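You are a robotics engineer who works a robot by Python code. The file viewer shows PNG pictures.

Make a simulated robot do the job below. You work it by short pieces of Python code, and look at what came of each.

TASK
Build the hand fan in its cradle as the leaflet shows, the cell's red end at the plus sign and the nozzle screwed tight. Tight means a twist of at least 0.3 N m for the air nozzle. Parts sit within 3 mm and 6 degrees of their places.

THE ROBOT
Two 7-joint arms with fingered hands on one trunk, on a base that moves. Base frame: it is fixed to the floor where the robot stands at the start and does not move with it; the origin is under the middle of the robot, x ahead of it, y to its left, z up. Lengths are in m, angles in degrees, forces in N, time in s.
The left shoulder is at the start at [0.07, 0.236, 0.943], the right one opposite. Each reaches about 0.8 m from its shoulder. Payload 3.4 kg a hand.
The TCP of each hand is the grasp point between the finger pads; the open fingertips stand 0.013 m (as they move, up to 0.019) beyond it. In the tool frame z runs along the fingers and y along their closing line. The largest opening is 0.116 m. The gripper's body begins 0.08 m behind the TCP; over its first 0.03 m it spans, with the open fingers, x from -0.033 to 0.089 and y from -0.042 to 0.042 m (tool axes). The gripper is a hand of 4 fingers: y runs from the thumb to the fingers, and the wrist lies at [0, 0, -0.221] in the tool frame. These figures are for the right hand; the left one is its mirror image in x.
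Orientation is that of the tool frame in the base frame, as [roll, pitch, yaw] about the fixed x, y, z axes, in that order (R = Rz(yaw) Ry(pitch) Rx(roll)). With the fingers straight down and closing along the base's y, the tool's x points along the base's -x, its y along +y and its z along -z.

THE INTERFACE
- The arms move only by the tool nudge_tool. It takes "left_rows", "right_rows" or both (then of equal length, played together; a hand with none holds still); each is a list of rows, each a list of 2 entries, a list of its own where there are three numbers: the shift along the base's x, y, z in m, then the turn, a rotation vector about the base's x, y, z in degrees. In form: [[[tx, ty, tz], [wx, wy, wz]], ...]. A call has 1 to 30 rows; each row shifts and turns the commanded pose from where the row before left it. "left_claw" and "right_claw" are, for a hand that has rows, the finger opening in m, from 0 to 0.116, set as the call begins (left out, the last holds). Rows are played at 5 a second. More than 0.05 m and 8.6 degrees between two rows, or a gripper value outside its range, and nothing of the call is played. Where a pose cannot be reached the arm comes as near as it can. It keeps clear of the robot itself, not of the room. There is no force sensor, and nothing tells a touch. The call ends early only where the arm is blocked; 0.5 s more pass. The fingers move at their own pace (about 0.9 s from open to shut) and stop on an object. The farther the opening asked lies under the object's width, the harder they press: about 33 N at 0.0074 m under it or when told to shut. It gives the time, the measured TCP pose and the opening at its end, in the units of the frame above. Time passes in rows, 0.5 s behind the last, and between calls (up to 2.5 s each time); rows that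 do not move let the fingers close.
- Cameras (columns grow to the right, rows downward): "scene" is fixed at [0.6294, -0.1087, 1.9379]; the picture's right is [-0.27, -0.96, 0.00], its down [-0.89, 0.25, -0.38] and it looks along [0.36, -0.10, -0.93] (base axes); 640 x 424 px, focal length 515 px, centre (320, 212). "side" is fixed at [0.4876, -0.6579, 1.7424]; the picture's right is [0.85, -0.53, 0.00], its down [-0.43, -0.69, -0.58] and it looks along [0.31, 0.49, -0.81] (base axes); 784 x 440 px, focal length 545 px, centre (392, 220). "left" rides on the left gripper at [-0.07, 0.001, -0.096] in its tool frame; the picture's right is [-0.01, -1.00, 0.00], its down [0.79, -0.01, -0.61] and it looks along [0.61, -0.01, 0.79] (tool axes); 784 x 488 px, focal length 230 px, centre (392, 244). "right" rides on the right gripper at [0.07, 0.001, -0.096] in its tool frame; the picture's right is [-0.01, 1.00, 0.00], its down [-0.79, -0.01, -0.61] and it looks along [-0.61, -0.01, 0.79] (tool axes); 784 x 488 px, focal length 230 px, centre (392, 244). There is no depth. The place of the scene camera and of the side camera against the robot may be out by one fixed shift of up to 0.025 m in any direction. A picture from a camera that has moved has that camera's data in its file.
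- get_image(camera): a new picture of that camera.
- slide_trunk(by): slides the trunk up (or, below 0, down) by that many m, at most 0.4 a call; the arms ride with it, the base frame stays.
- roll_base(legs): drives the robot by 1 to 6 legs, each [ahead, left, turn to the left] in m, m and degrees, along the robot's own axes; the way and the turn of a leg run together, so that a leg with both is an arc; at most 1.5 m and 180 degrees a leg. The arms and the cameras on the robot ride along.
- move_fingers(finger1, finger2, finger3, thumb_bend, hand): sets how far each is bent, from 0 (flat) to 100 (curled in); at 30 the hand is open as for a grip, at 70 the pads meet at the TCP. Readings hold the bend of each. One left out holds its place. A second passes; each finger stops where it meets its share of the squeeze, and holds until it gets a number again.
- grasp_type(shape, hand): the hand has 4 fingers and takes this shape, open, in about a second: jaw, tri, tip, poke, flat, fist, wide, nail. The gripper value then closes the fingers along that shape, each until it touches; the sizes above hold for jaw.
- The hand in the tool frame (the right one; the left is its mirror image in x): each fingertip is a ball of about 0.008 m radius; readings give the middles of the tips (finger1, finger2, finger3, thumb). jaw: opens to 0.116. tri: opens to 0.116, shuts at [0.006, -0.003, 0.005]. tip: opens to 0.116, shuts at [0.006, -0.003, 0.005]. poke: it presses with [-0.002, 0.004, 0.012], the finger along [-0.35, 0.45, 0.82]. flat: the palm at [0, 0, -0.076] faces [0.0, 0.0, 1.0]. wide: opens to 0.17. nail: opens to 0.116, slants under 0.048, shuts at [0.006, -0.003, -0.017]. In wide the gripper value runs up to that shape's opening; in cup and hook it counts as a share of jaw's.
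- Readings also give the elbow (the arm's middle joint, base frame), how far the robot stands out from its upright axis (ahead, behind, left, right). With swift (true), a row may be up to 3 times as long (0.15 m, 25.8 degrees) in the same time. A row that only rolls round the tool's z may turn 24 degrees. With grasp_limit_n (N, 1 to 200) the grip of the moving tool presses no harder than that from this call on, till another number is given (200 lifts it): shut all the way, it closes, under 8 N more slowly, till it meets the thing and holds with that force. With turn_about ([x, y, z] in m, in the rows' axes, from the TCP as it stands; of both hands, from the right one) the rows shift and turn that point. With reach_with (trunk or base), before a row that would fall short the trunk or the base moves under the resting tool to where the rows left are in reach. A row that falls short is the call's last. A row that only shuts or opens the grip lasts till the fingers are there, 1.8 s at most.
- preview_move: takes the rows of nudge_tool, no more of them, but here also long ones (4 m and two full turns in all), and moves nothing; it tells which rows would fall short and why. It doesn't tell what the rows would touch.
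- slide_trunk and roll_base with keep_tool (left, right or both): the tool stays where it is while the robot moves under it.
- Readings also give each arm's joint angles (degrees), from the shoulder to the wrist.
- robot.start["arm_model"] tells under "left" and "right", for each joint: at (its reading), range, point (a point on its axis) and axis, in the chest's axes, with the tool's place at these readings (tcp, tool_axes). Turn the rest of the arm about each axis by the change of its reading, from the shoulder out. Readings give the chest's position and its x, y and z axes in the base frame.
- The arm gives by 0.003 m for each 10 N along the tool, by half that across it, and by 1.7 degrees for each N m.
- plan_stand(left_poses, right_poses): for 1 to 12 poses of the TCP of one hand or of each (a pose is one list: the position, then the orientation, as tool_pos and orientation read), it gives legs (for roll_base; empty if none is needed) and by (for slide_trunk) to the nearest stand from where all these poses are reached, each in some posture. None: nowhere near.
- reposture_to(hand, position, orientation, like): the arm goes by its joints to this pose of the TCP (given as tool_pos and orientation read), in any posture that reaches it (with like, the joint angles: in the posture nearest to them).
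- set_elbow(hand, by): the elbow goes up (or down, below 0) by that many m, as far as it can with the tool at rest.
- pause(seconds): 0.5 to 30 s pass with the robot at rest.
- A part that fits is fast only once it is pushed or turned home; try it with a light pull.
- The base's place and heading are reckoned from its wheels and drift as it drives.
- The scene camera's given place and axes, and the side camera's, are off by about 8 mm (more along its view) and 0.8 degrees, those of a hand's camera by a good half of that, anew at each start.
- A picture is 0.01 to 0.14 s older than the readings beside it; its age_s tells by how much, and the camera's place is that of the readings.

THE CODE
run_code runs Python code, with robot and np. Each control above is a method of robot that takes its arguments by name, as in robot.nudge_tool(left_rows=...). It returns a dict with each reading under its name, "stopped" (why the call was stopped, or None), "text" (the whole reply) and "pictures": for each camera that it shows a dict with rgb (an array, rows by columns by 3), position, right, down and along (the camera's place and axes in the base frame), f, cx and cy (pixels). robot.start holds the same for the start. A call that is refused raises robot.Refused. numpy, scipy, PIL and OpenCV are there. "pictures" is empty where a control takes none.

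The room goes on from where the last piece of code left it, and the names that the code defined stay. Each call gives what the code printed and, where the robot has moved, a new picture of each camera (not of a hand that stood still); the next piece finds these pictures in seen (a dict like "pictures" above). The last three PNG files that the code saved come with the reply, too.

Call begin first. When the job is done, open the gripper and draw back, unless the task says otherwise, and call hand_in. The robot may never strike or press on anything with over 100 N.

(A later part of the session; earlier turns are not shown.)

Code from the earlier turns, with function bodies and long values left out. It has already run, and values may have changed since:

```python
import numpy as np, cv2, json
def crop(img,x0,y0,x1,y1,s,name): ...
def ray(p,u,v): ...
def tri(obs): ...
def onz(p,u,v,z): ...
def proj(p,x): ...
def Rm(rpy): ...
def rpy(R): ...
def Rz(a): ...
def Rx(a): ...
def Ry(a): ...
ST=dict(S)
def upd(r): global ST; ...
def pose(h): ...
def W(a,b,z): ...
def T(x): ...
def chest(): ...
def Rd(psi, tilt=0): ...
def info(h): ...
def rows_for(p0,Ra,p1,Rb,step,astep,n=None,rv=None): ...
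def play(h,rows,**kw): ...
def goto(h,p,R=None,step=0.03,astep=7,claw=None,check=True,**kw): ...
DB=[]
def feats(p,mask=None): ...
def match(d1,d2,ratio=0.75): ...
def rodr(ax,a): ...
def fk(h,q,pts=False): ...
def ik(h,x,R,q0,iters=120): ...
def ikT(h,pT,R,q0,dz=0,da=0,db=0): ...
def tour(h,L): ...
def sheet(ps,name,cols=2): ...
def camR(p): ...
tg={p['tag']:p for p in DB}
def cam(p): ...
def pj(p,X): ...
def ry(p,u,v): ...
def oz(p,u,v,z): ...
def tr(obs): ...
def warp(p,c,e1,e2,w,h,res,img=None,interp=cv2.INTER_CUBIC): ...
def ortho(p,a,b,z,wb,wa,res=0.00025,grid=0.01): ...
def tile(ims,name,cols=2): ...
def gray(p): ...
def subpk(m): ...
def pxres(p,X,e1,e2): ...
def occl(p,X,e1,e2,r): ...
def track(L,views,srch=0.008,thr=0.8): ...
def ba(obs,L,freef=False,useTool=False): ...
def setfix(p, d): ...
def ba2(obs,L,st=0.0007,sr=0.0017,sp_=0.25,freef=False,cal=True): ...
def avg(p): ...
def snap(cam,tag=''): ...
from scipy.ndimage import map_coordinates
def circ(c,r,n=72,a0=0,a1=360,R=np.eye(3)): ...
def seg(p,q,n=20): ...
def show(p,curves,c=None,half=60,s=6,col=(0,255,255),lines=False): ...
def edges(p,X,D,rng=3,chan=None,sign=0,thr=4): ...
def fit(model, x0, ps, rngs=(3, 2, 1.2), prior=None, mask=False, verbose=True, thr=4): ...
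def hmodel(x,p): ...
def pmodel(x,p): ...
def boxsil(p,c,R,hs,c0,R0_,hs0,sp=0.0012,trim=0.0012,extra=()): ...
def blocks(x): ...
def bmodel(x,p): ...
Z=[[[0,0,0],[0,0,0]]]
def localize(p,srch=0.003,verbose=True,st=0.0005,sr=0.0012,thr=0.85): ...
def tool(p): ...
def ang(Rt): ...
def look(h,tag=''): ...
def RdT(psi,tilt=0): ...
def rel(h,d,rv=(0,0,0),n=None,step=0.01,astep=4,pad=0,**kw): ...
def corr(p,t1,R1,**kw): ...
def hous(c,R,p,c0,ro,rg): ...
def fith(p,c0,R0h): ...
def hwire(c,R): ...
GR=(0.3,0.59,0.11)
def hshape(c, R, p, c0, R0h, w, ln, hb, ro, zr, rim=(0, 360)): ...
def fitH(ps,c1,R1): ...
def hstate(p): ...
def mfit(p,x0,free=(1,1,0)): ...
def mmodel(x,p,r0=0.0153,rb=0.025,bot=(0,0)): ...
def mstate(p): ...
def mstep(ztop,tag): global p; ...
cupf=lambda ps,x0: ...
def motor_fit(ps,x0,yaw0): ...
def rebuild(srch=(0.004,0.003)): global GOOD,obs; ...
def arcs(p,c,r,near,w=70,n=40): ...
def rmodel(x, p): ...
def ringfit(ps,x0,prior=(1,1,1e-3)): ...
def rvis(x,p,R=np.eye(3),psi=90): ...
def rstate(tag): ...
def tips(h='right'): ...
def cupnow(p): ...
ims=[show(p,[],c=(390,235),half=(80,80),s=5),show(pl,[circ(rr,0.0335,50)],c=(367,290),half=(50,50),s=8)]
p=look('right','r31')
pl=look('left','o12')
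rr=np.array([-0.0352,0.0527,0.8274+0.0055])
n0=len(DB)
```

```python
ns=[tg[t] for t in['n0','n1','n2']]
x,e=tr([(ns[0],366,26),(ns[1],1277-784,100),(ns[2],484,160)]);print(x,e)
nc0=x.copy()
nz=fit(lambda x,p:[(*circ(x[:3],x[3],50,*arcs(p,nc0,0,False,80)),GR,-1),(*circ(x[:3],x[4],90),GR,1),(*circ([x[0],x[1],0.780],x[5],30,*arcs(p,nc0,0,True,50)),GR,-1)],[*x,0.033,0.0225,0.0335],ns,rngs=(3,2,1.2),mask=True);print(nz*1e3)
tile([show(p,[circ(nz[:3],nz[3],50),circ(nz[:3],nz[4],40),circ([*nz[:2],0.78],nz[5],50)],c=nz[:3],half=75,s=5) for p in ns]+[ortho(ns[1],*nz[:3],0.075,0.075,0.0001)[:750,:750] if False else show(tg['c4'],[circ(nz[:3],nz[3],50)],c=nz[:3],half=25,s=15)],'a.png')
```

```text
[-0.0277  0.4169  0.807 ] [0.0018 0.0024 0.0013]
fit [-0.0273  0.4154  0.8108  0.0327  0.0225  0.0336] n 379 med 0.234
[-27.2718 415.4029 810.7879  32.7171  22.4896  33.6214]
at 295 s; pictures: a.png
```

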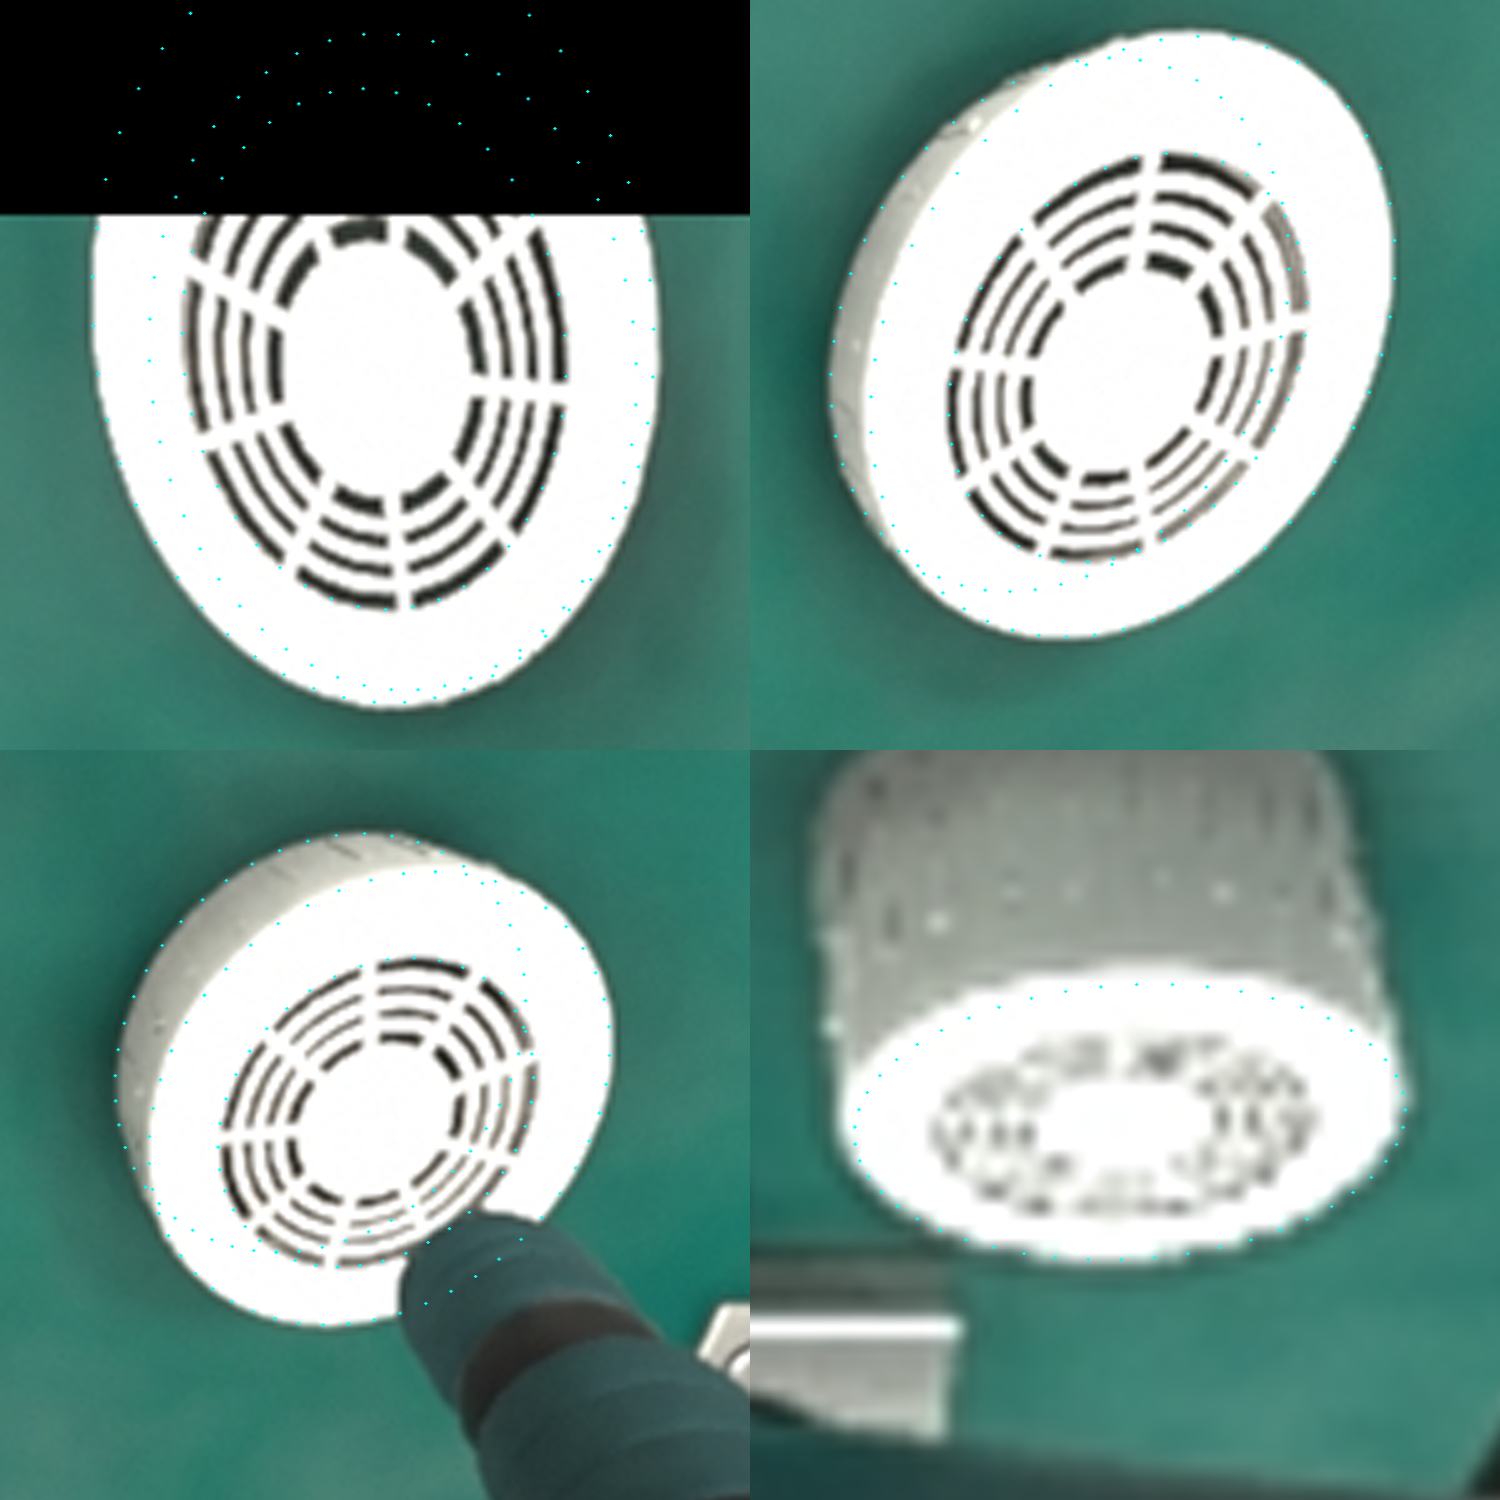

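```python
NZ=nz[:3].copy()
def nfit(ps,x0,prior=(1,1,1e-5)):
    global nc0;nc0=np.array(x0)
    return fit(lambda x,p:[(*circ(x[:3],nz[3],24,*arcs(p,nc0,0,False,28)),GR,-1),(*circ(x[:3],nz[4],120),GR,1)],x0,ps,rngs=(2,1.5,1.2),prior=prior)
def spokes(p,c,n=9,R=np.eye(3)):
    th=np.radians(np.arange(0,360,0.5));pr=0
    for r in(0.0123,0.0155,0.0186,0.0217):
        uv=pj(p,c+r*np.c_[np.cos(th),np.sin(th),0*th]@R.T)-0.5;pr=pr+map_coordinates(gray(p),[uv[:,1],uv[:,0]],order=1)
    from scipy.ndimage import uniform_filter1d
    pr=pr-uniform_filter1d(pr,80,mode='wrap');pr=np.maximum(pr,0)**2
    return np.degrees(np.angle((pr*np.exp(1j*n*th)).sum()))/n
goto('left',W(NZ[0],NZ[1],0.86),Rd(150),claw=0.075);info('left');p=look('left','n3');x=nfit([p],NZ)
corr(p,[x[0],x[1],0.83],RdT(150),pad=1);p=look('left','n4');x=nfit([p],x)
corr(p,[x[0],x[1],0.802],RdT(150),step=0.007,pad=1);p=look('left','n5');x=nfit([p],x);print(spokes(p,x));info('left')
```

```text
left T [-0.0268  0.4157  0.86  ] rot zyx [149.7   0.3  -0.2] w 0.0765 q [71.3, 98.8, -119.7, 118.9, -115.8, 47.2, 89.9] elbowT [-0.23   0.498  1.296]
loc n3 n 4 med 0.15 d [-0.24 -0.03 -0.02] [-0.03  0.01 -0.01] sd [0.34 0.34 0.33]
left tool [-0.0277  0.4154  0.8597] [149.69   0.26  -0.19] w 0.0765
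fit [-0.0267  0.4156  0.8108] n 147 med 0.136
loc n4 n 4 med 0.3 d [-0.73 -0.27 -0.21] [-0.05  0.05 -0.07] sd [0.33 0.32 0.31]
left tool [-0.0262  0.416   0.829 ] [150.16  -0.04   0.25] w 0.0764
fit [-0.027   0.416   0.8108] n 147 med 0.269
loc n5 n 5 med 0.18 d [-0.08 -0.25 -0.06] [-0.   -0.   -0.01] sd [0.33 0.37 0.34]
left tool [-0.0283  0.4163  0.8034] [149.8   -0.15  -0.27] w 0.0764
fit [-0.0271  0.4158  0.8108] n 136 med 0.653
-3.9660131132478833
left T [-0.0279  0.4166  0.8033] rot zyx [149.8  -0.2  -0.3] w 0.0764 q [66.0, 87.6, -123.8, 108.9, -119.1, 37.4, 96.8] elbowT [-0.185  0.496  1.275]
at 299 s; pictures: scene, left, side
```

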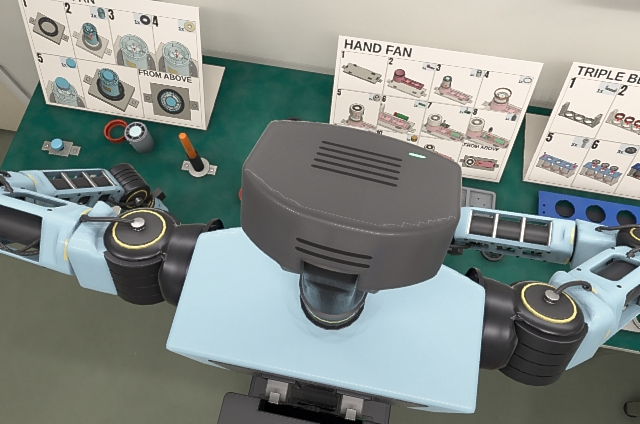

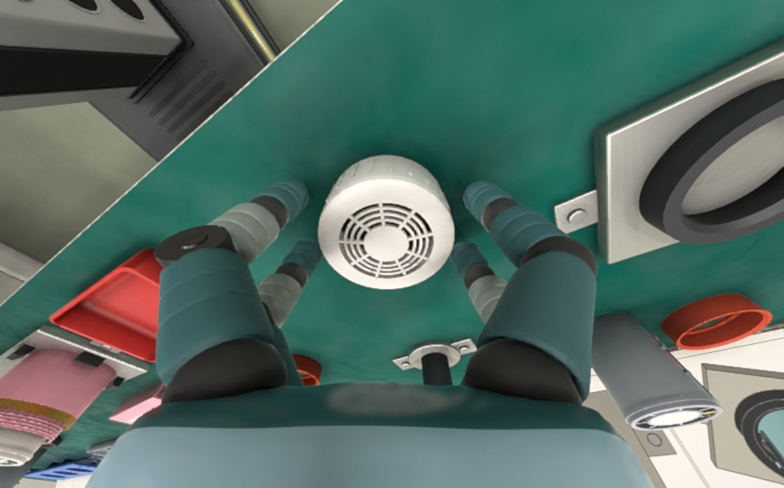

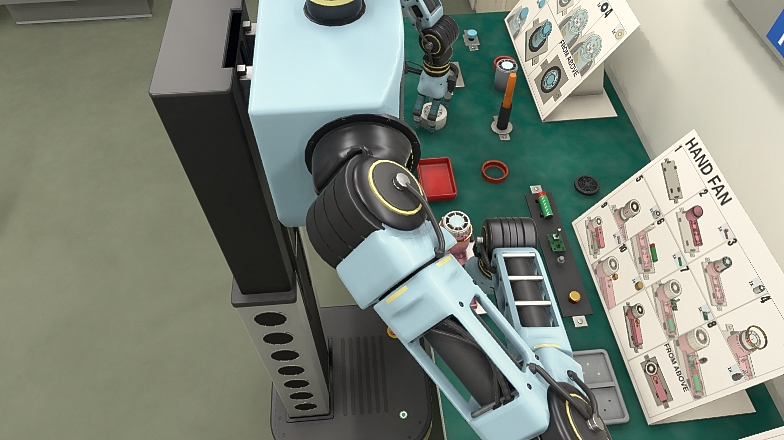

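```python
corr(p,[x[0],x[1],0.8025],RdT(150),n=1,pad=1)
play('left',Z*6,left_claw=0.0,grasp_limit_n=14);p1=look('left','n6');print(tips('left'))
rel('left',[0,0,0.02],step=0.005,pad=1);p=look('left','n7');print(tips('left'))
def nmodel(x,p,c0,ro,ri,rb,H):
    R=Rx(x[3])@Ry(x[4]);c=np.array(x[:3])
    return [(*circ(c,ro,24,*arcs(p,c0,0,False,28),R),GR,-1),(*circ(c,ri,120,0,360,R),GR,1),(*circ(c+R@[0,0,-H],rb,20,*arcs(p,c0,0,True,24),R),GR,-1)]
c0=np.array([-0.027,0.4156,0.8108])
nsh=fit(lambda x,q:nmodel([*x[:3],0,0],q,c0,*x[3:6],x[2]-0.780),[*c0,0.0325,0.022,0.0335],[tg[t] for t in['n1','n2','n3','n4','n5']],rngs=(2,1.5,1.2));print(nsh*1e3)
NS=[*nsh[3:6],nsh[2]-0.780]
def npose(p,c0):
    x=fit(lambda x,q:nmodel(x,q,c0,*NS),[*c0,0,0],[p],rngs=(3,1.5,1.2),prior=[1,1,1,1,1]);return x
x1=npose(p1,nsh[:3]);x2=npose(p,x1[:3]+tool(p)[0]-tool(p1)[0])
for q,x in((p1,x1),(p,x2)):
    t,R=tool(q);print(R.T@(x[:3]-t),spokes(q,x[:3])-ang(R)[0])
tile([show(q,nmodel(x,q,x[:3],*NS),c=(387,225),half=(80,80),s=5) for q,x in((p1,x1),(p,x2))],'a.png')
```

```text
loc n6 n 6 med 0.15 d [-0.02  0.19 -0.29] [-0.04  0.06  0.05] sd [0.33 0.33 0.3 ]
left tool [-0.0275  0.4155  0.8024] [150.38  -0.08  -0.17] w 0.0515
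w 0.0515 y [ 0.034   0.0343 -0.0325 -0.0322] z [0.0041 0.0048 0.0036 0.0037]
loc n7 n 6 med 0.18 d [-0.17 -0.32 -0.24] [-0.06  0.12  0.04] sd [0.33 0.31 0.3 ]
left tool [-0.0275  0.4155  0.8213] [150.37  -0.12  -0.12] w 0.0513
w 0.0513 y [ 0.034   0.0343 -0.0325 -0.0322] z [0.0041 0.0048 0.0036 0.0037]
fit [-0.0269  0.4157  0.8109  0.0319  0.0226  0.0338] n 782 med 0.292
[-26.9381 415.7358 810.9056  31.9263  22.6442  33.7751]
fit [-0.0275  0.415   0.8117  0.445  -0.2262] n 169 med 0.134
fit [-0.0276  0.415   0.8308  0.2069 -0.1797] n 169 med 0.146
[ 0.0002  0.0004 -0.0093] -153.45738060013252
[ 0.      0.0004 -0.0095] -153.2540833951662
at 303 s; pictures: scene, left, side, a.png
```

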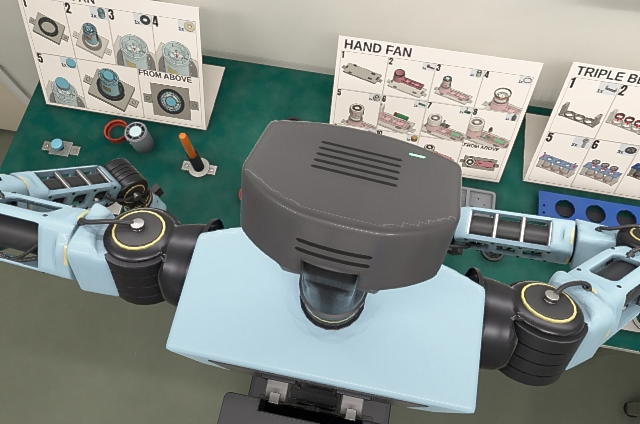

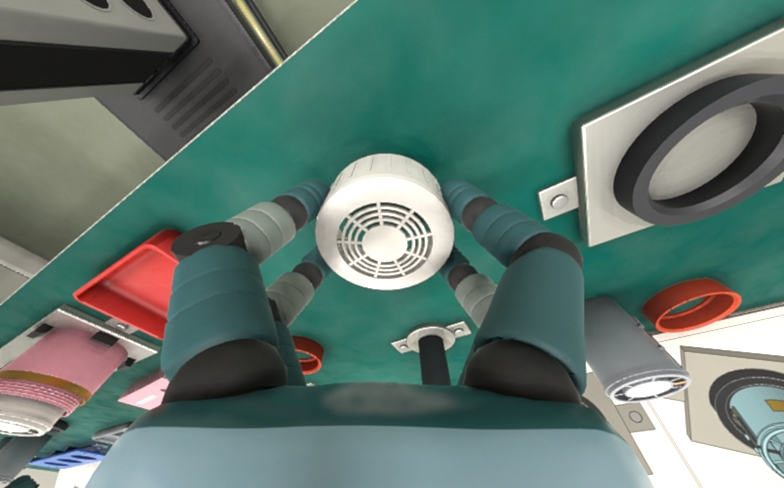

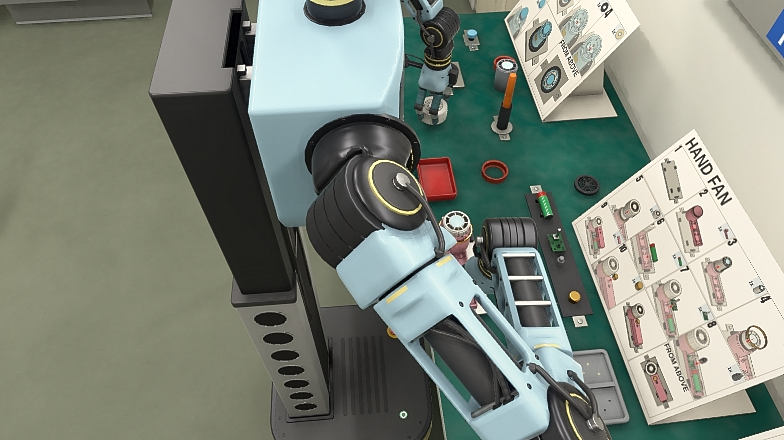

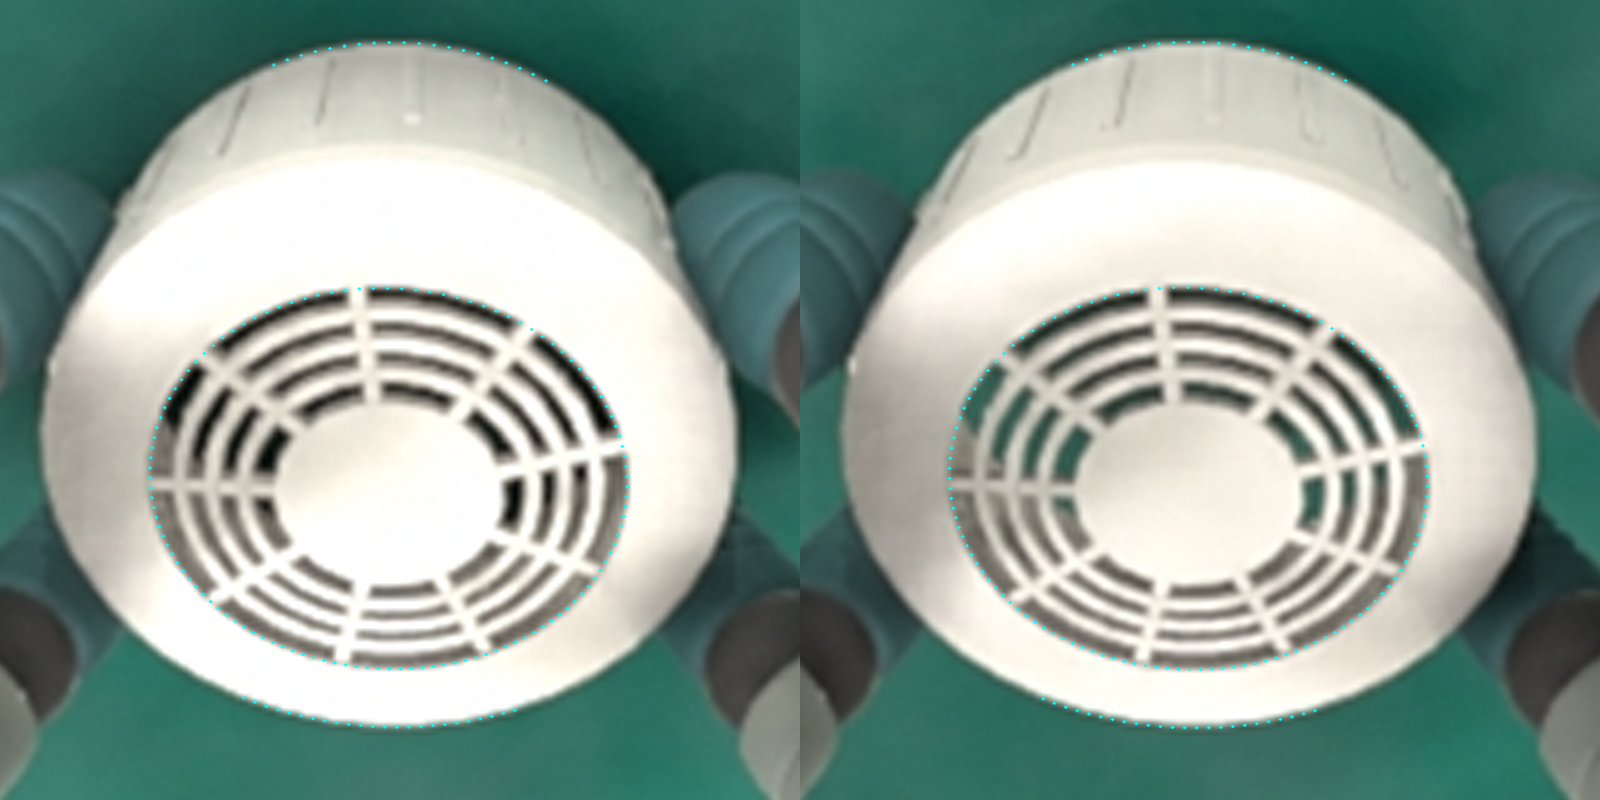

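```python
NIN=np.array([0.0001,0.0004,-0.0086]);HN=0.031
CUP=np.array([-0.0352,0.0527,0.843])
goto('left',W(-0.02,0.36,0.90),Rd(150),step=0.015)
goto('left',W(-0.03,0.16,0.90),Rd(150),step=0.02)
goto('left',W(CUP[0],CUP[1],0.895),Rd(150),step=0.015);info('left')
def nstate(tag):
    p=look('left',tag);t,R=tool(p);c=t+R@NIN;b=c+R@[0,0,HN];print('  top',c,'bottom',b,tips('left'));return p,c,b
p,c,b=nstate('n8')
tour('right',[(-0.025,-0.09,0.87,90,15,'')]);q=look('right','o13')
tile([show(q,[circ(b,0.0337,50),circ(c,0.032,50),circ(CUP,0.0303,50)],c=CUP+[0,0,0.015],half=(57,57),s=7),show(p,[circ(CUP,0.0303,50)],c=(387,200),half=(100,100),s=3.99)],'a.png')
```

```text
left T [-0.035   0.0516  0.8946] rot zyx [150.   -0.1  -0.1] w 0.0513 q [61.9, 32.5, -106.9, 126.8, -128.8, 80.8, 161.8] elbowT [0.    0.349 1.183]
loc n8 n 25 med 0.16 d [ 0.21  0.31 -0.29] [ 0.02 -0.07 -0.03] sd [0.11 0.15 0.16]
left tool [-0.0353  0.0523  0.8942] [149.91  -0.06  -0.19] w 0.0513
  top [-0.0354  0.0518  0.9028] bottom [-0.0354  0.0519  0.8718] w 0.0513 y [ 0.034   0.0336 -0.0325 -0.0322] z [0.0041 0.0046 0.0036 0.0037]
right T [-0.0252 -0.0899  0.8704] rot zyx [ 89.9 -14.8  -0.2] w 0.1155 q [52.3, 48.5, -102.3, 127.6, -135.7, 61.3, 87.3] elbowT [-0.062 -0.435  1.179]
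loc o13 n 27 med 0.3 d [-0.35 -0.61 -0.05] [ 0.02 -0.15 -0.01] sd [0.1  0.09 0.12]
right tool [-0.0251 -0.0898  0.8703] [ 89.91 -14.86  -0.5 ] w 0.1155
at 311 s; pictures: scene, right, left, side, a.png
```

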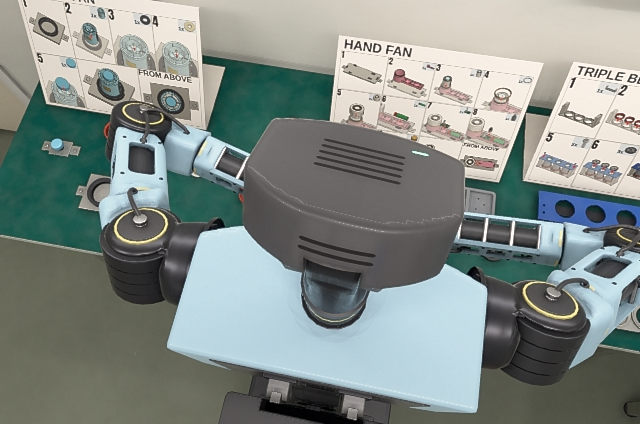

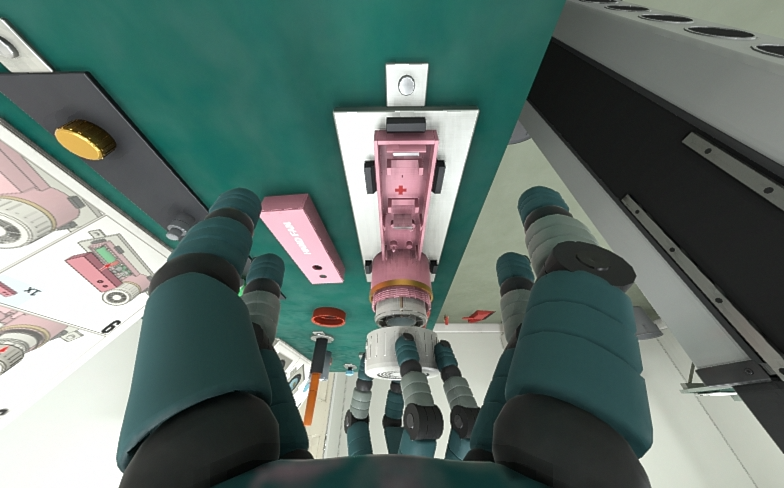

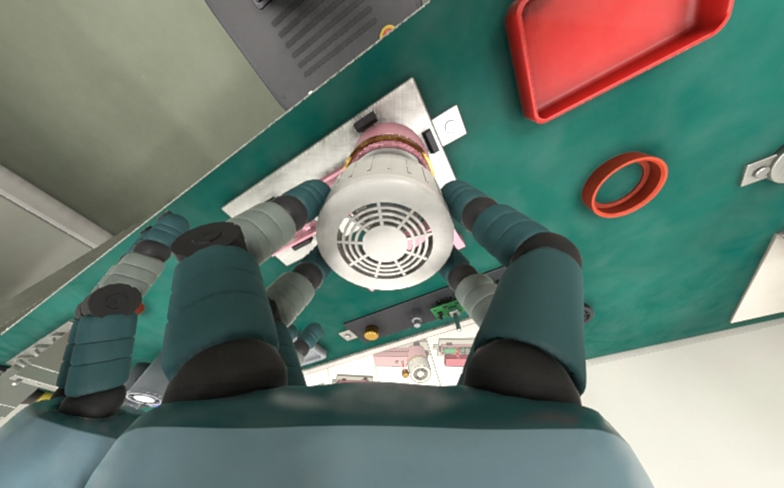

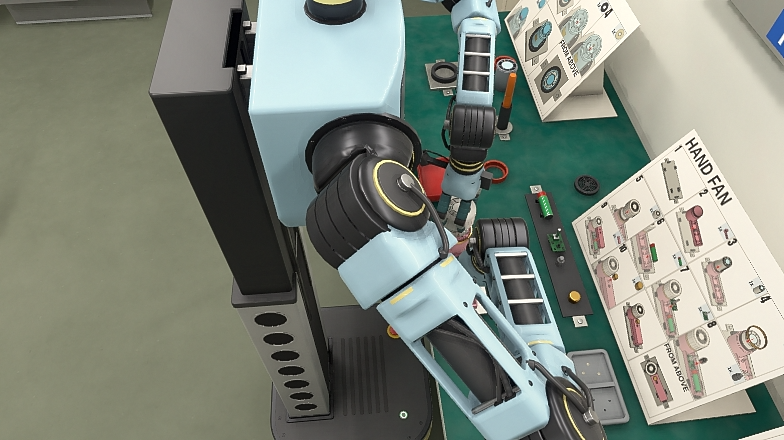

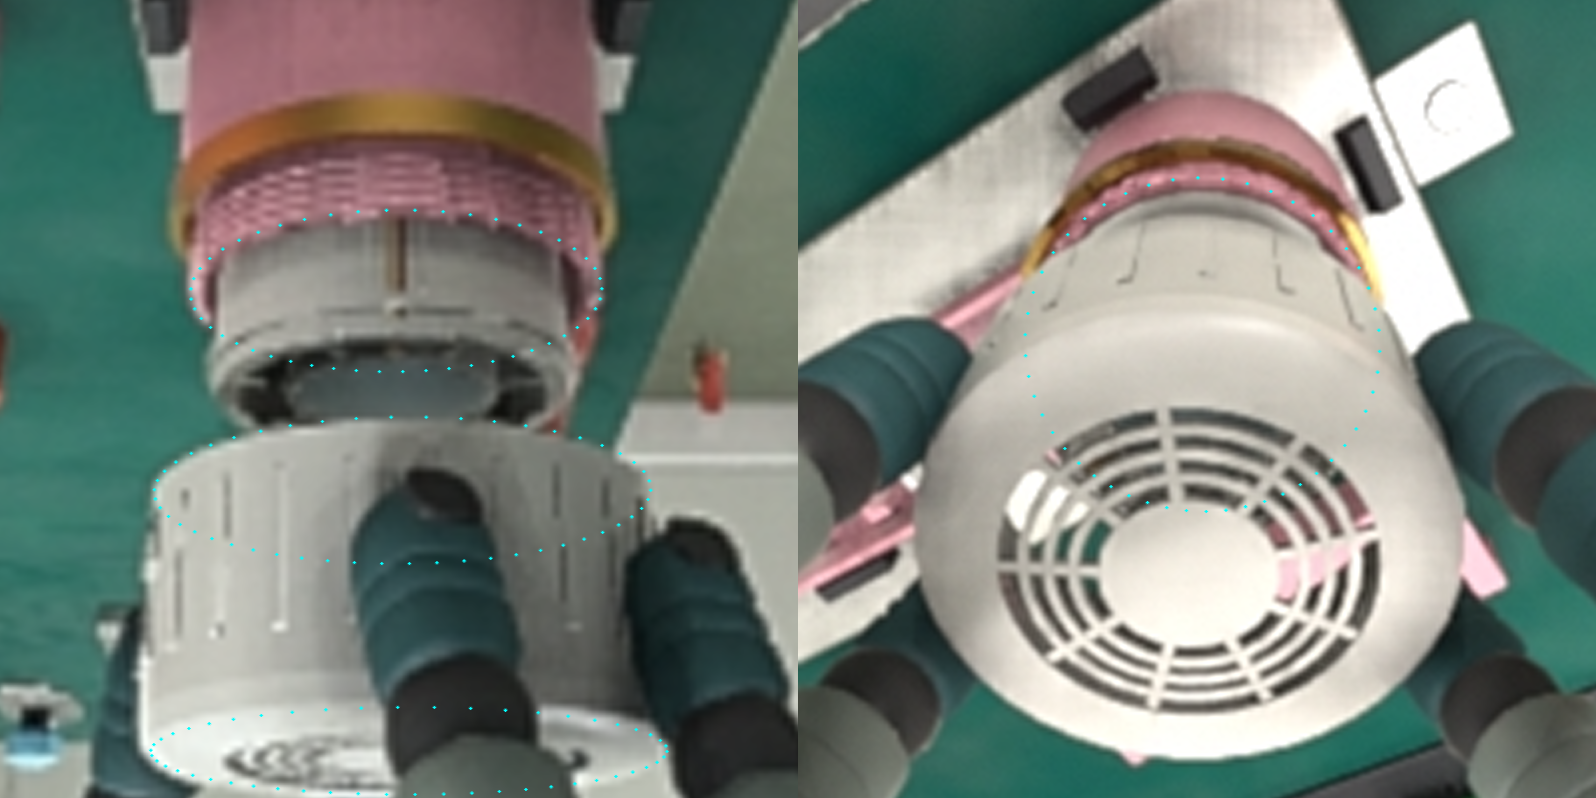

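```python
corr(p,CUP+[0,0,0.004]-RdT(150)@(NIN+[0,0,HN]),RdT(150),step=0.005,pad=1);p,c,b=nstate('n9')
rel('left',[CUP[0]-b[0],CUP[1]-b[1],0.8445-b[2]],n=2,pad=1);p,c,b=nstate('n10')
zc=b[2]
for i in range(6):
    rel('left',[0,0,-0.001],n=1,pad=1);zc-=0.001;p,c,b=nstate('n11_%d'%i);x=npose(p,c);print('   cmd',round(zc,4),'lag',round((b[2]-zc)*1e3,2),'slip',((x[:3]-c)*1e3).round(2))
    if b[2]-zc>0.0012: break
q=look('right','o14')
tile([show(q,[circ(b,0.0337,50)],c=CUP+[0,0,0.005],half=(57,57),s=7),show(p,[],c=(387,200),half=(100,100),s=3.99)],'a.png')
```

```text
loc n9 n 13 med 0.25 d [-0.53  0.97  0.41] [ 0.01 -0.03 -0.07] sd [0.14 0.18 0.24]
left tool [-0.0353  0.0533  0.8682] [149.86  -0.    -0.08] w 0.0512
  top [-0.0354  0.0529  0.8768] bottom [-0.0354  0.0529  0.8458] w 0.0512 y [ 0.034   0.0336 -0.0325 -0.0322] z [0.0041 0.0046 0.0036 0.0037]
loc n10 n 13 med 0.14 d [-0.82  0.31  0.04] [ 0.01 -0.   -0.06] sd [0.14 0.18 0.22]
left tool [-0.0353  0.0527  0.8669] [149.91  -0.04  -0.06] w 0.0512
  top [-0.0354  0.0523  0.8755] bottom [-0.0354  0.0524  0.8445] w 0.0512 y [ 0.034   0.0336 -0.0325 -0.0322] z [0.0041 0.0046 0.0036 0.0037]
loc n11_0 n 12 med 0.18 d [-0.23  1.12  0.76] [ 0.03 -0.02 -0.08] sd [0.14 0.18 0.23]
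left tool [-0.0356  0.0526  0.8662] [149.91  -0.02  -0.15] w 0.0512
  top [-0.0358  0.0521  0.8748] bottom [-0.0357  0.0522  0.8438] w 0.0512 y [ 0.034   0.0336 -0.0325 -0.0322] z [0.0041 0.0046 0.0036 0.0037]
fit [-0.0358  0.0522  0.8757  0.007  -0.2959] n 166 med 0.112
   cmd 0.8435 lag 0.31 slip [0.01 0.09 0.86]
loc n11_1 n 12 med 0.21 d [-0.01  0.11 -0.65] [ 0.01  0.   -0.11] sd [0.14 0.18 0.23]
left tool [-0.0357  0.0531  0.8649] [149.89  -0.05  -0.1 ] w 0.0512
  top [-0.0358  0.0527  0.8735] bottom [-0.0358  0.0527  0.8425] w 0.0512 y [ 0.034   0.0336 -0.0325 -0.0322] z [0.0041 0.0046 0.0036 0.0037]
fit [-0.0358  0.0527  0.8744 -0.0924 -0.2363] n 165 med 0.118
   cmd 0.8425 lag 0.01 slip [0.06 0.07 0.8 ]
loc n11_2 n 12 med 0.14 d [ 0.24  0.24 -0.33] [ 0.    0.01 -0.06] sd [0.14 0.18 0.23]
left tool [-0.036   0.0536  0.8647] [149.92  -0.08  -0.1 ] w 0.0512
  top [-0.0362  0.0532  0.8733] bottom [-0.0362  0.0533  0.8423] w 0.0512 y [ 0.034   0.0336 -0.0325 -0.0322] z [0.0041 0.0046 0.0036 0.0037]
fit [-0.0361  0.0533  0.8741 -0.1443 -0.222 ] n 165 med 0.137
   cmd 0.8415 lag 0.8 slip [0.09 0.05 0.77]
loc n11_3 n 12 med 0.2 d [-0.47  0.37 -0.27] [ 0.01  0.02 -0.08] sd [0.14 0.18 0.24]
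left tool [-0.0355  0.053   0.8638] [149.9   -0.03  -0.09] w 0.0512
  top [-0.0356  0.0526  0.8724] bottom [-0.0356  0.0526  0.8414] w 0.0512 y [ 0.034   0.0336 -0.0325 -0.0322] z [0.0041 0.0046 0.0036 0.0037]
fit [-0.0355  0.0526  0.8732 -0.1141 -0.2497] n 167 med 0.123
   cmd 0.8405 lag 0.87 slip [0.07 0.07 0.78]
loc n11_4 n 11 med 0.11 d [-0.5  0.3 -0.3] [ 0.01  0.01 -0.09] sd [0.14 0.19 0.22]
left tool [-0.0355  0.0525  0.8633] [149.89  -0.02  -0.09] w 0.0512
  top [-0.0356  0.0521  0.8719] bottom [-0.0356  0.0522  0.8409] w 0.0512 y [ 0.034   0.0336 -0.0325 -0.0322] z [0.0041 0.0046 0.0036 0.0037]
fit [-0.0356  0.0522  0.8727 -0.0866 -0.2669] n 166 med 0.117
   cmd 0.8395 lag 1.4 slip [0.06 0.08 0.8 ]
loc o14 n 27 med 0.28 d [-0.33 -0.65 -0.04] [ 0.02 -0.15 -0.01] sd [0.1  0.1  0.13]
right tool [-0.0251 -0.0898  0.8703] [ 89.92 -14.86  -0.5 ] w 0.1155
at 321 s; pictures: scene, left, side, a.png
```

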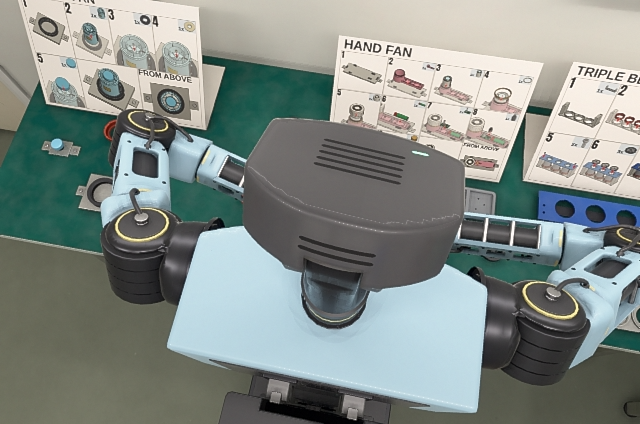

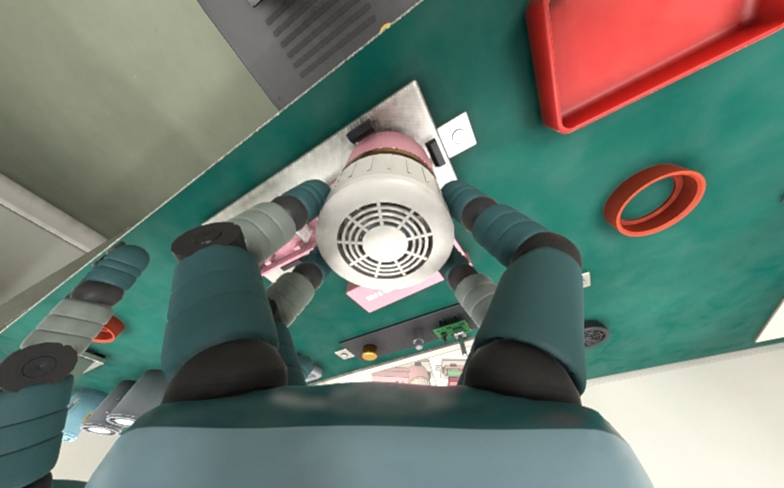

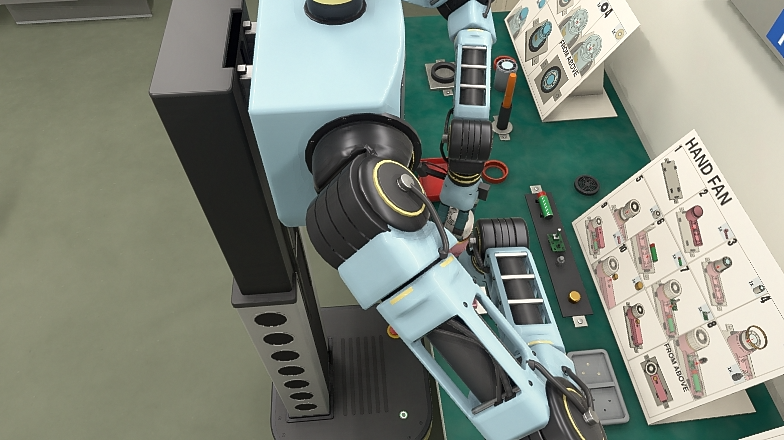

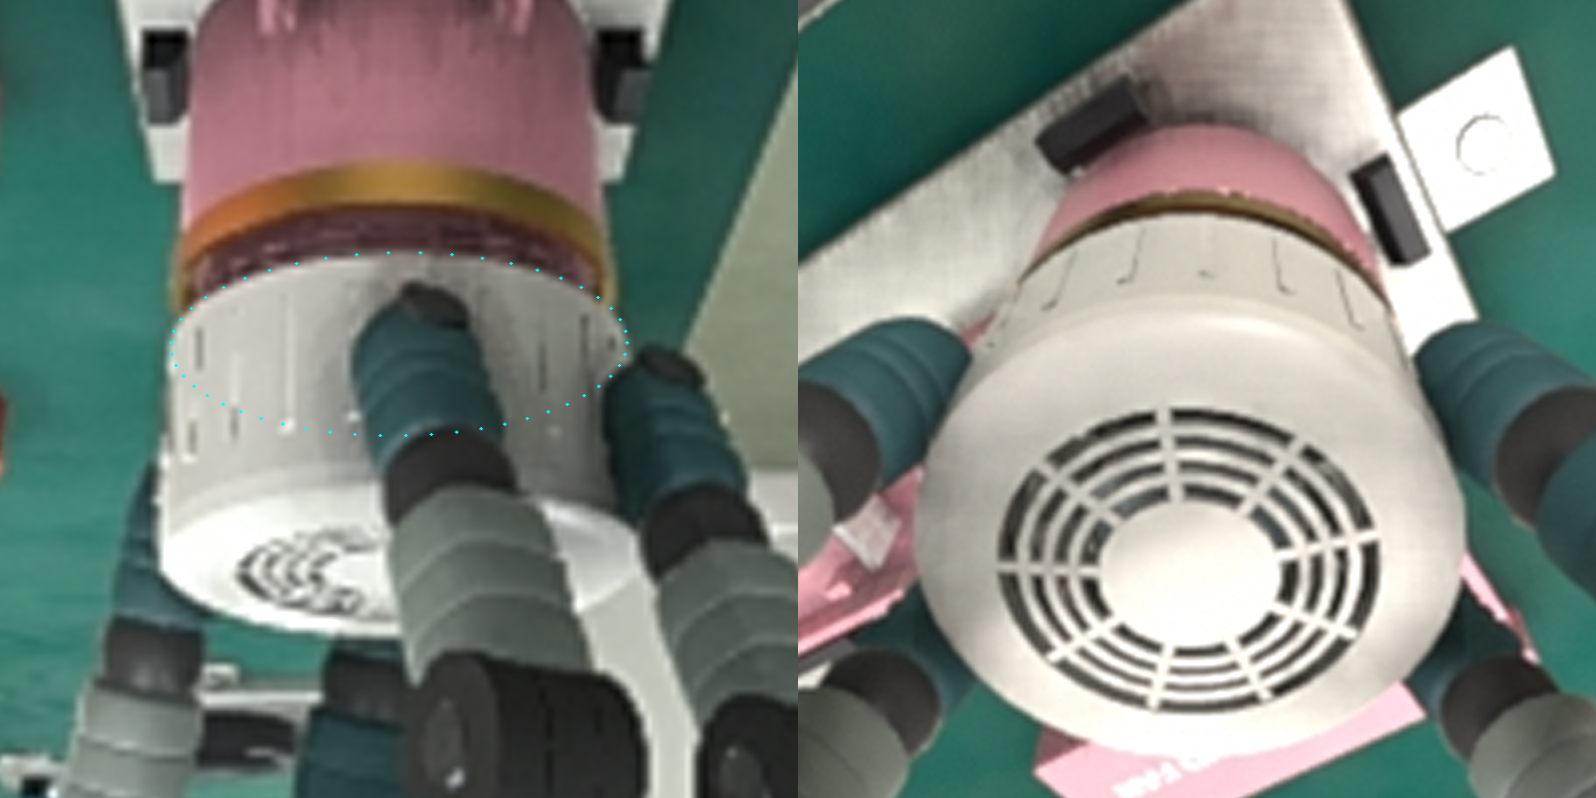

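```python
def nq(tag):
    p=snap('left',tag);localize(p,verbose=False);t,R=tool(p);c=t+R@NIN;x=fit(lambda x,q:nmodel(x,q,c,*NS),[*c,0,0],[p],rngs=(3,1.5,1.2),prior=[1,1,1,1,1],verbose=False)
    sp=spokes(p,x[:3]);a=ang(R)
    print(tag,'tool',t,a.round(2),'nozzle',x[:2],'bottom %.4f'%(x[2]-0.0318),'tilt',x[3:].round(1),'spk-rel %.2f'%((sp-a[0]+20)%40-20),'w',ST['left_gripper_width'],'q7',ST['left_joint angles'][6]);return p,x
for i in range(3):
    rel('left',[0,0,-0.001],n=1,pad=1);zc-=0.001;p,x=nq('n12_%d'%i);print('   cmd',round(zc,4))
    if x[2]-0.0318-zc>0.0026: break
```

```text
n12_0 tool [-0.0349  0.0528  0.8617] [149.88  -0.01  -0.12] nozzle [-0.035   0.0525] bottom 0.8393 tilt [-0.2 -0.3] spk-rel 6.97 w 0.0512 q7 160.4
   cmd 0.8385
n12_1 tool [-0.035   0.0522  0.8606] [149.89  -0.06  -0.11] nozzle [-0.0351  0.0519] bottom 0.8382 tilt [-0.1 -0.2] spk-rel 6.93 w 0.0512 q7 160.4
   cmd 0.8375
n12_2 tool [-0.0352  0.0531  0.8585] [149.9    0.01  -0.09] nozzle [-0.0352  0.0527] bottom 0.8360 tilt [-0.1 -0.3] spk-rel 6.99 w 0.0513 q7 160.3
   cmd 0.8365
at 324 s; pictures: scene, left, side
```

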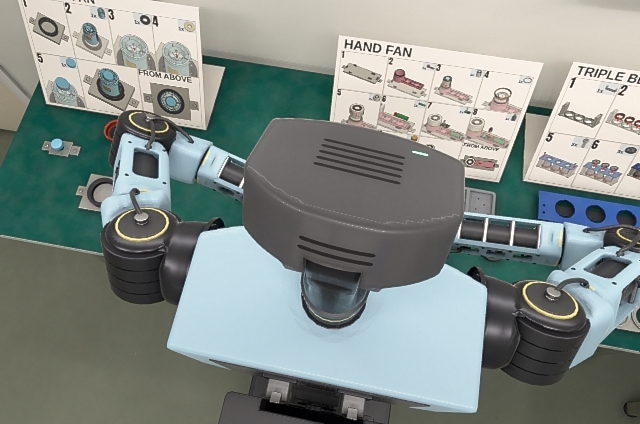

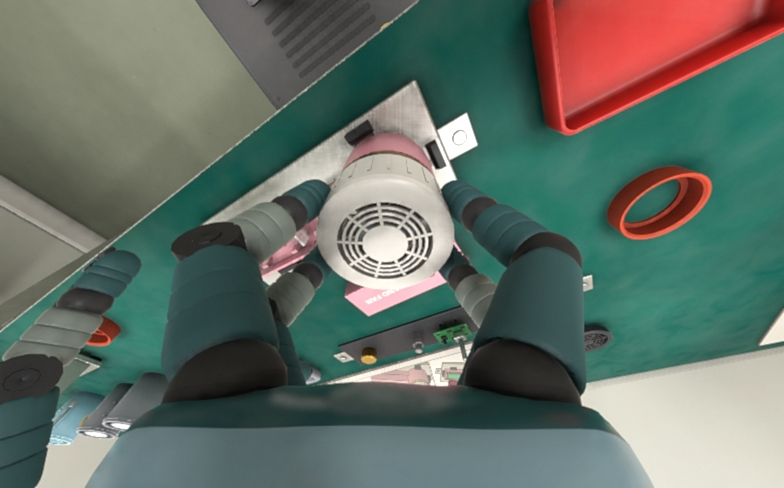

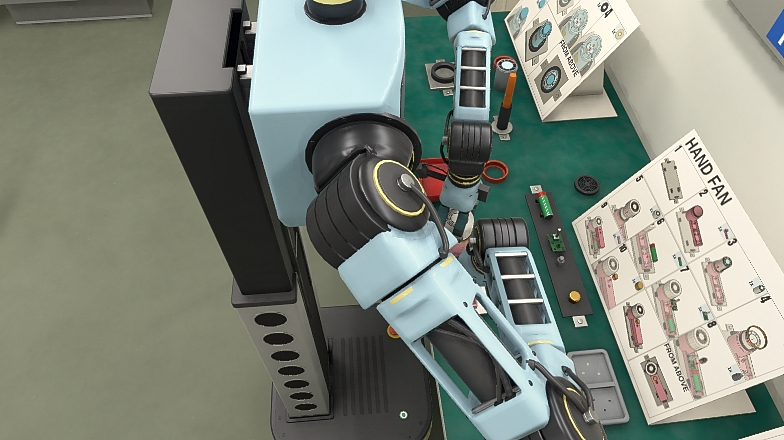

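```python
for i in range(4):
    rel('left',[0,0,-0.001],n=1,pad=1);zc-=0.001;p,x=nq('n13_%d'%i);print('   cmd',round(zc,4))
    if x[2]-0.0318-zc>0.0018: break
q=look('right','o15');b=np.r_[x[:2],x[2]-0.0318]
tile([show(q,[],c=CUP+[0,0,0.005],half=(50,50),s=8),show(q,[circ(b,0.0337,50),circ([*CUP[:2],0.8329],0.0335,50),circ([*CUP[:2],0.8274],0.033,50)],c=CUP+[0,0,0.005],half=(50,50),s=8)],'a.png')
```

```text
n13_0 tool [-0.0353  0.0531  0.8582] [149.91   0.01  -0.07] nozzle [-0.0353  0.0528] bottom 0.8357 tilt [-0.1 -0.3] spk-rel 6.98 w 0.0513 q7 160.3
   cmd 0.8355
n13_1 tool [-0.0353  0.053   0.8582] [149.92   0.01  -0.07] nozzle [-0.0352  0.0528] bottom 0.8358 tilt [-0.1 -0.3] spk-rel 7.04 w 0.0513 q7 160.3
   cmd 0.8345
n13_2 tool [-0.0354  0.0529  0.858 ] [149.9   -0.01  -0.15] nozzle [-0.0351  0.0528] bottom 0.8359 tilt [-0.1 -0.2] spk-rel 7.09 w 0.0511 q7 160.3
   cmd 0.8335
loc o15 n 27 med 0.24 d [-0.4  -0.66 -0.12] [ 0.02 -0.15 -0.01] sd [0.1  0.1  0.12]
right tool [-0.0251 -0.0899  0.8702] [ 89.91 -14.87  -0.51] w 0.1155
at 327 s; pictures: scene, side, a.png
```

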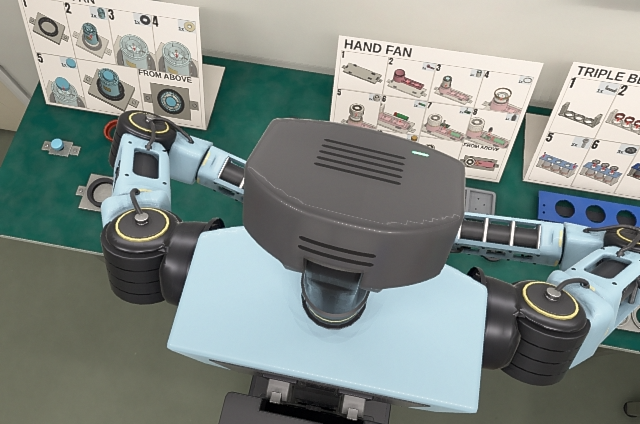

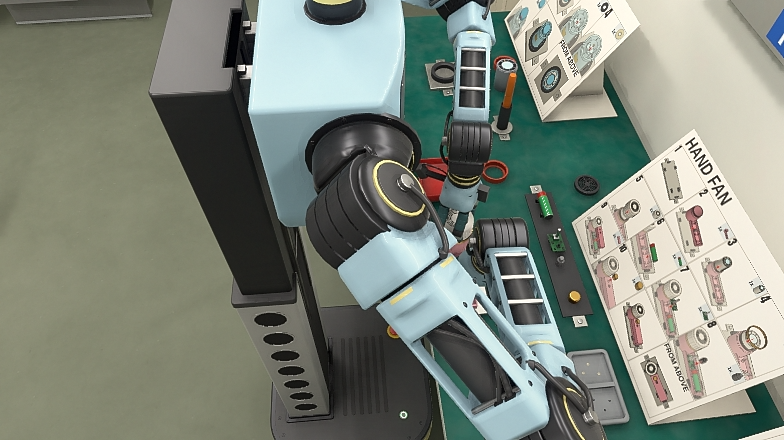

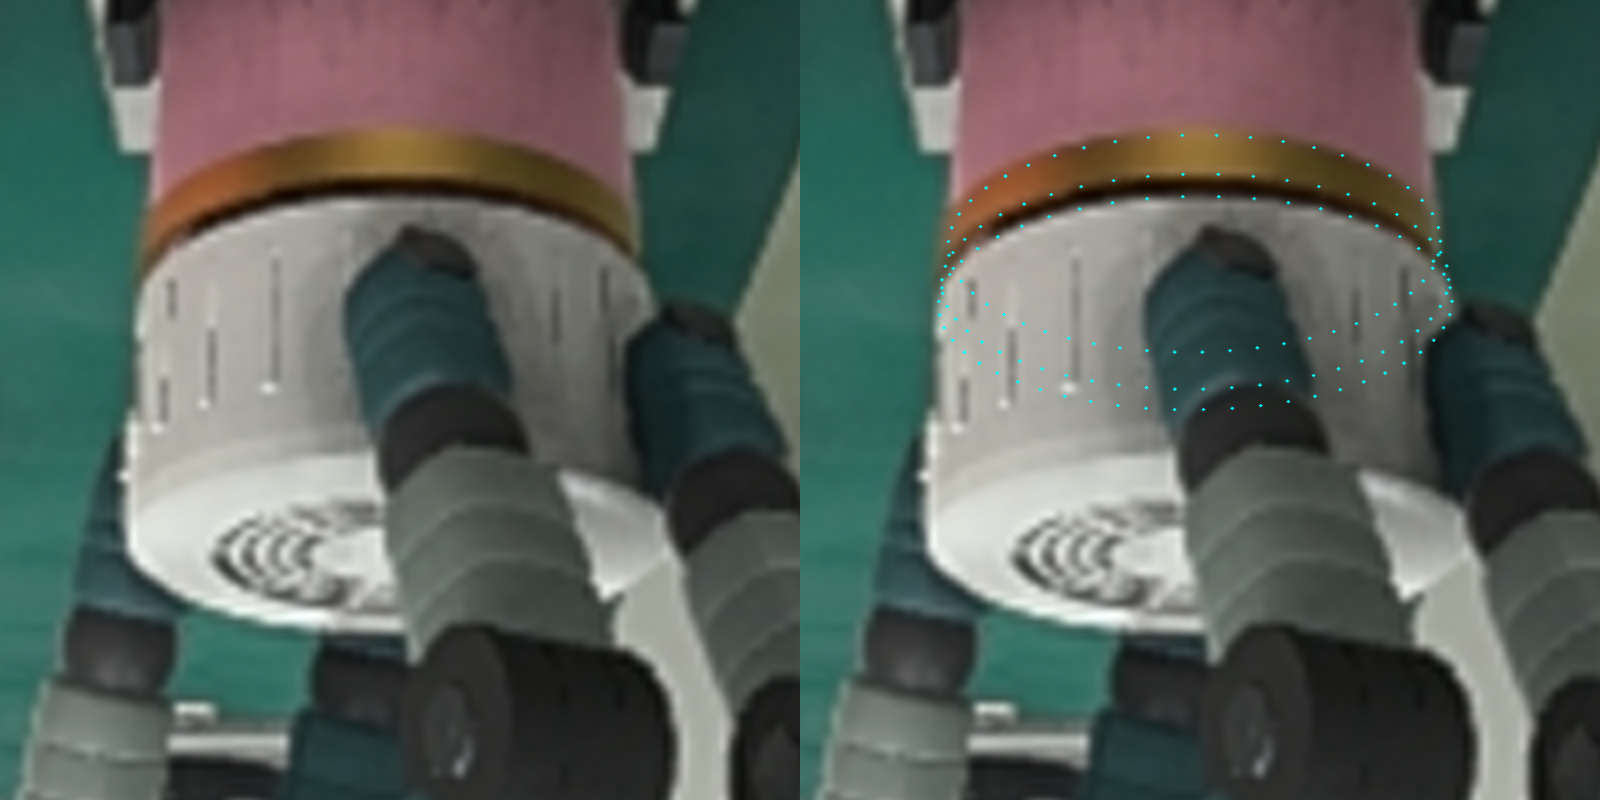

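```python
psi=149.9
def turn(d,tag,dz=0,rate=6):
    global psi
    rel('left',[0,0,dz],[0,0,-d],n=int(np.ceil(abs(d)/rate)),pad=1);psi-=d;p,x=nq(tag);a=ang(tool(p)[1])[0]
    sp=(spokes(p,x[:3])-a+20)%40-20;print('      psi cmd %.1f lag %.2f'%(psi,(a-psi+180)%360-180));return p,x,sp
sp0=7.05
for i in range(6):
    p,x,sp=turn(30,'t%d'%i,dz=0 if i<2 else -0.00015)
    if abs(sp-sp0)>2: break
q=look('right','o16');tile([show(q,[],c=CUP+[0,0,0.005],half=(50,50),s=8),show(p,[],c=(387,220),half=(100,100),s=4)],'a.png')
```

```text
t0 tool [-0.0355  0.053   0.8573] [120.27  -0.07  -0.35] nozzle [-0.0353  0.0528] bottom 0.8351 tilt [-0.2 -0.1] spk-rel 7.06 w 0.0511 q7 134.2
      psi cmd 119.9 lag 0.37
t1 tool [-0.0354  0.0533  0.8576] [90.1  -0.2  -0.22] nozzle [-0.0353  0.053 ] bottom 0.8355 tilt [-0.2 -0.1] spk-rel 7.11 w 0.0514 q7 108.3
      psi cmd 89.9 lag 0.20
t2 tool [-0.0353  0.053   0.8577] [60.19 -0.33 -0.1 ] nozzle [-0.0354  0.0528] bottom 0.8356 tilt [-0.  0.] spk-rel 7.19 w 0.0513 q7 81.9
      psi cmd 59.9 lag 0.29
t3 tool [-0.035   0.0529  0.8575] [30.08 -0.12 -0.1 ] nozzle [-0.0353  0.0529] bottom 0.8353 tilt [-0.1  0.1] spk-rel 7.12 w 0.0513 q7 55.5
      psi cmd 29.9 lag 0.18
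t4 tool [-0.035   0.0526  0.8573] [0.19 0.05 0.  ] nozzle [-0.0354  0.0528] bottom 0.8350 tilt [0.1 0.1] spk-rel 7.13 w 0.0513 q7 25.8
      psi cmd -0.1 lag 0.29
t5 tool [-0.0354  0.0522  0.8572] [-30.03   0.17   0.02] nozzle [-0.0356  0.0527] bottom 0.8348 tilt [-0.1  0.2] spk-rel 7.01 w 0.0513 q7 -5.1
      psi cmd -30.1 lag 0.07
loc o16 n 27 med 0.15 d [-0.43  0.17 -0.25] [ 0.04 -0.17 -0.04] sd [0.09 0.09 0.11]
right tool [-0.0246 -0.0894  0.8707] [ 89.92 -14.86  -0.46] w 0.1155
at 338 s; pictures: scene, left, side, a.png
```

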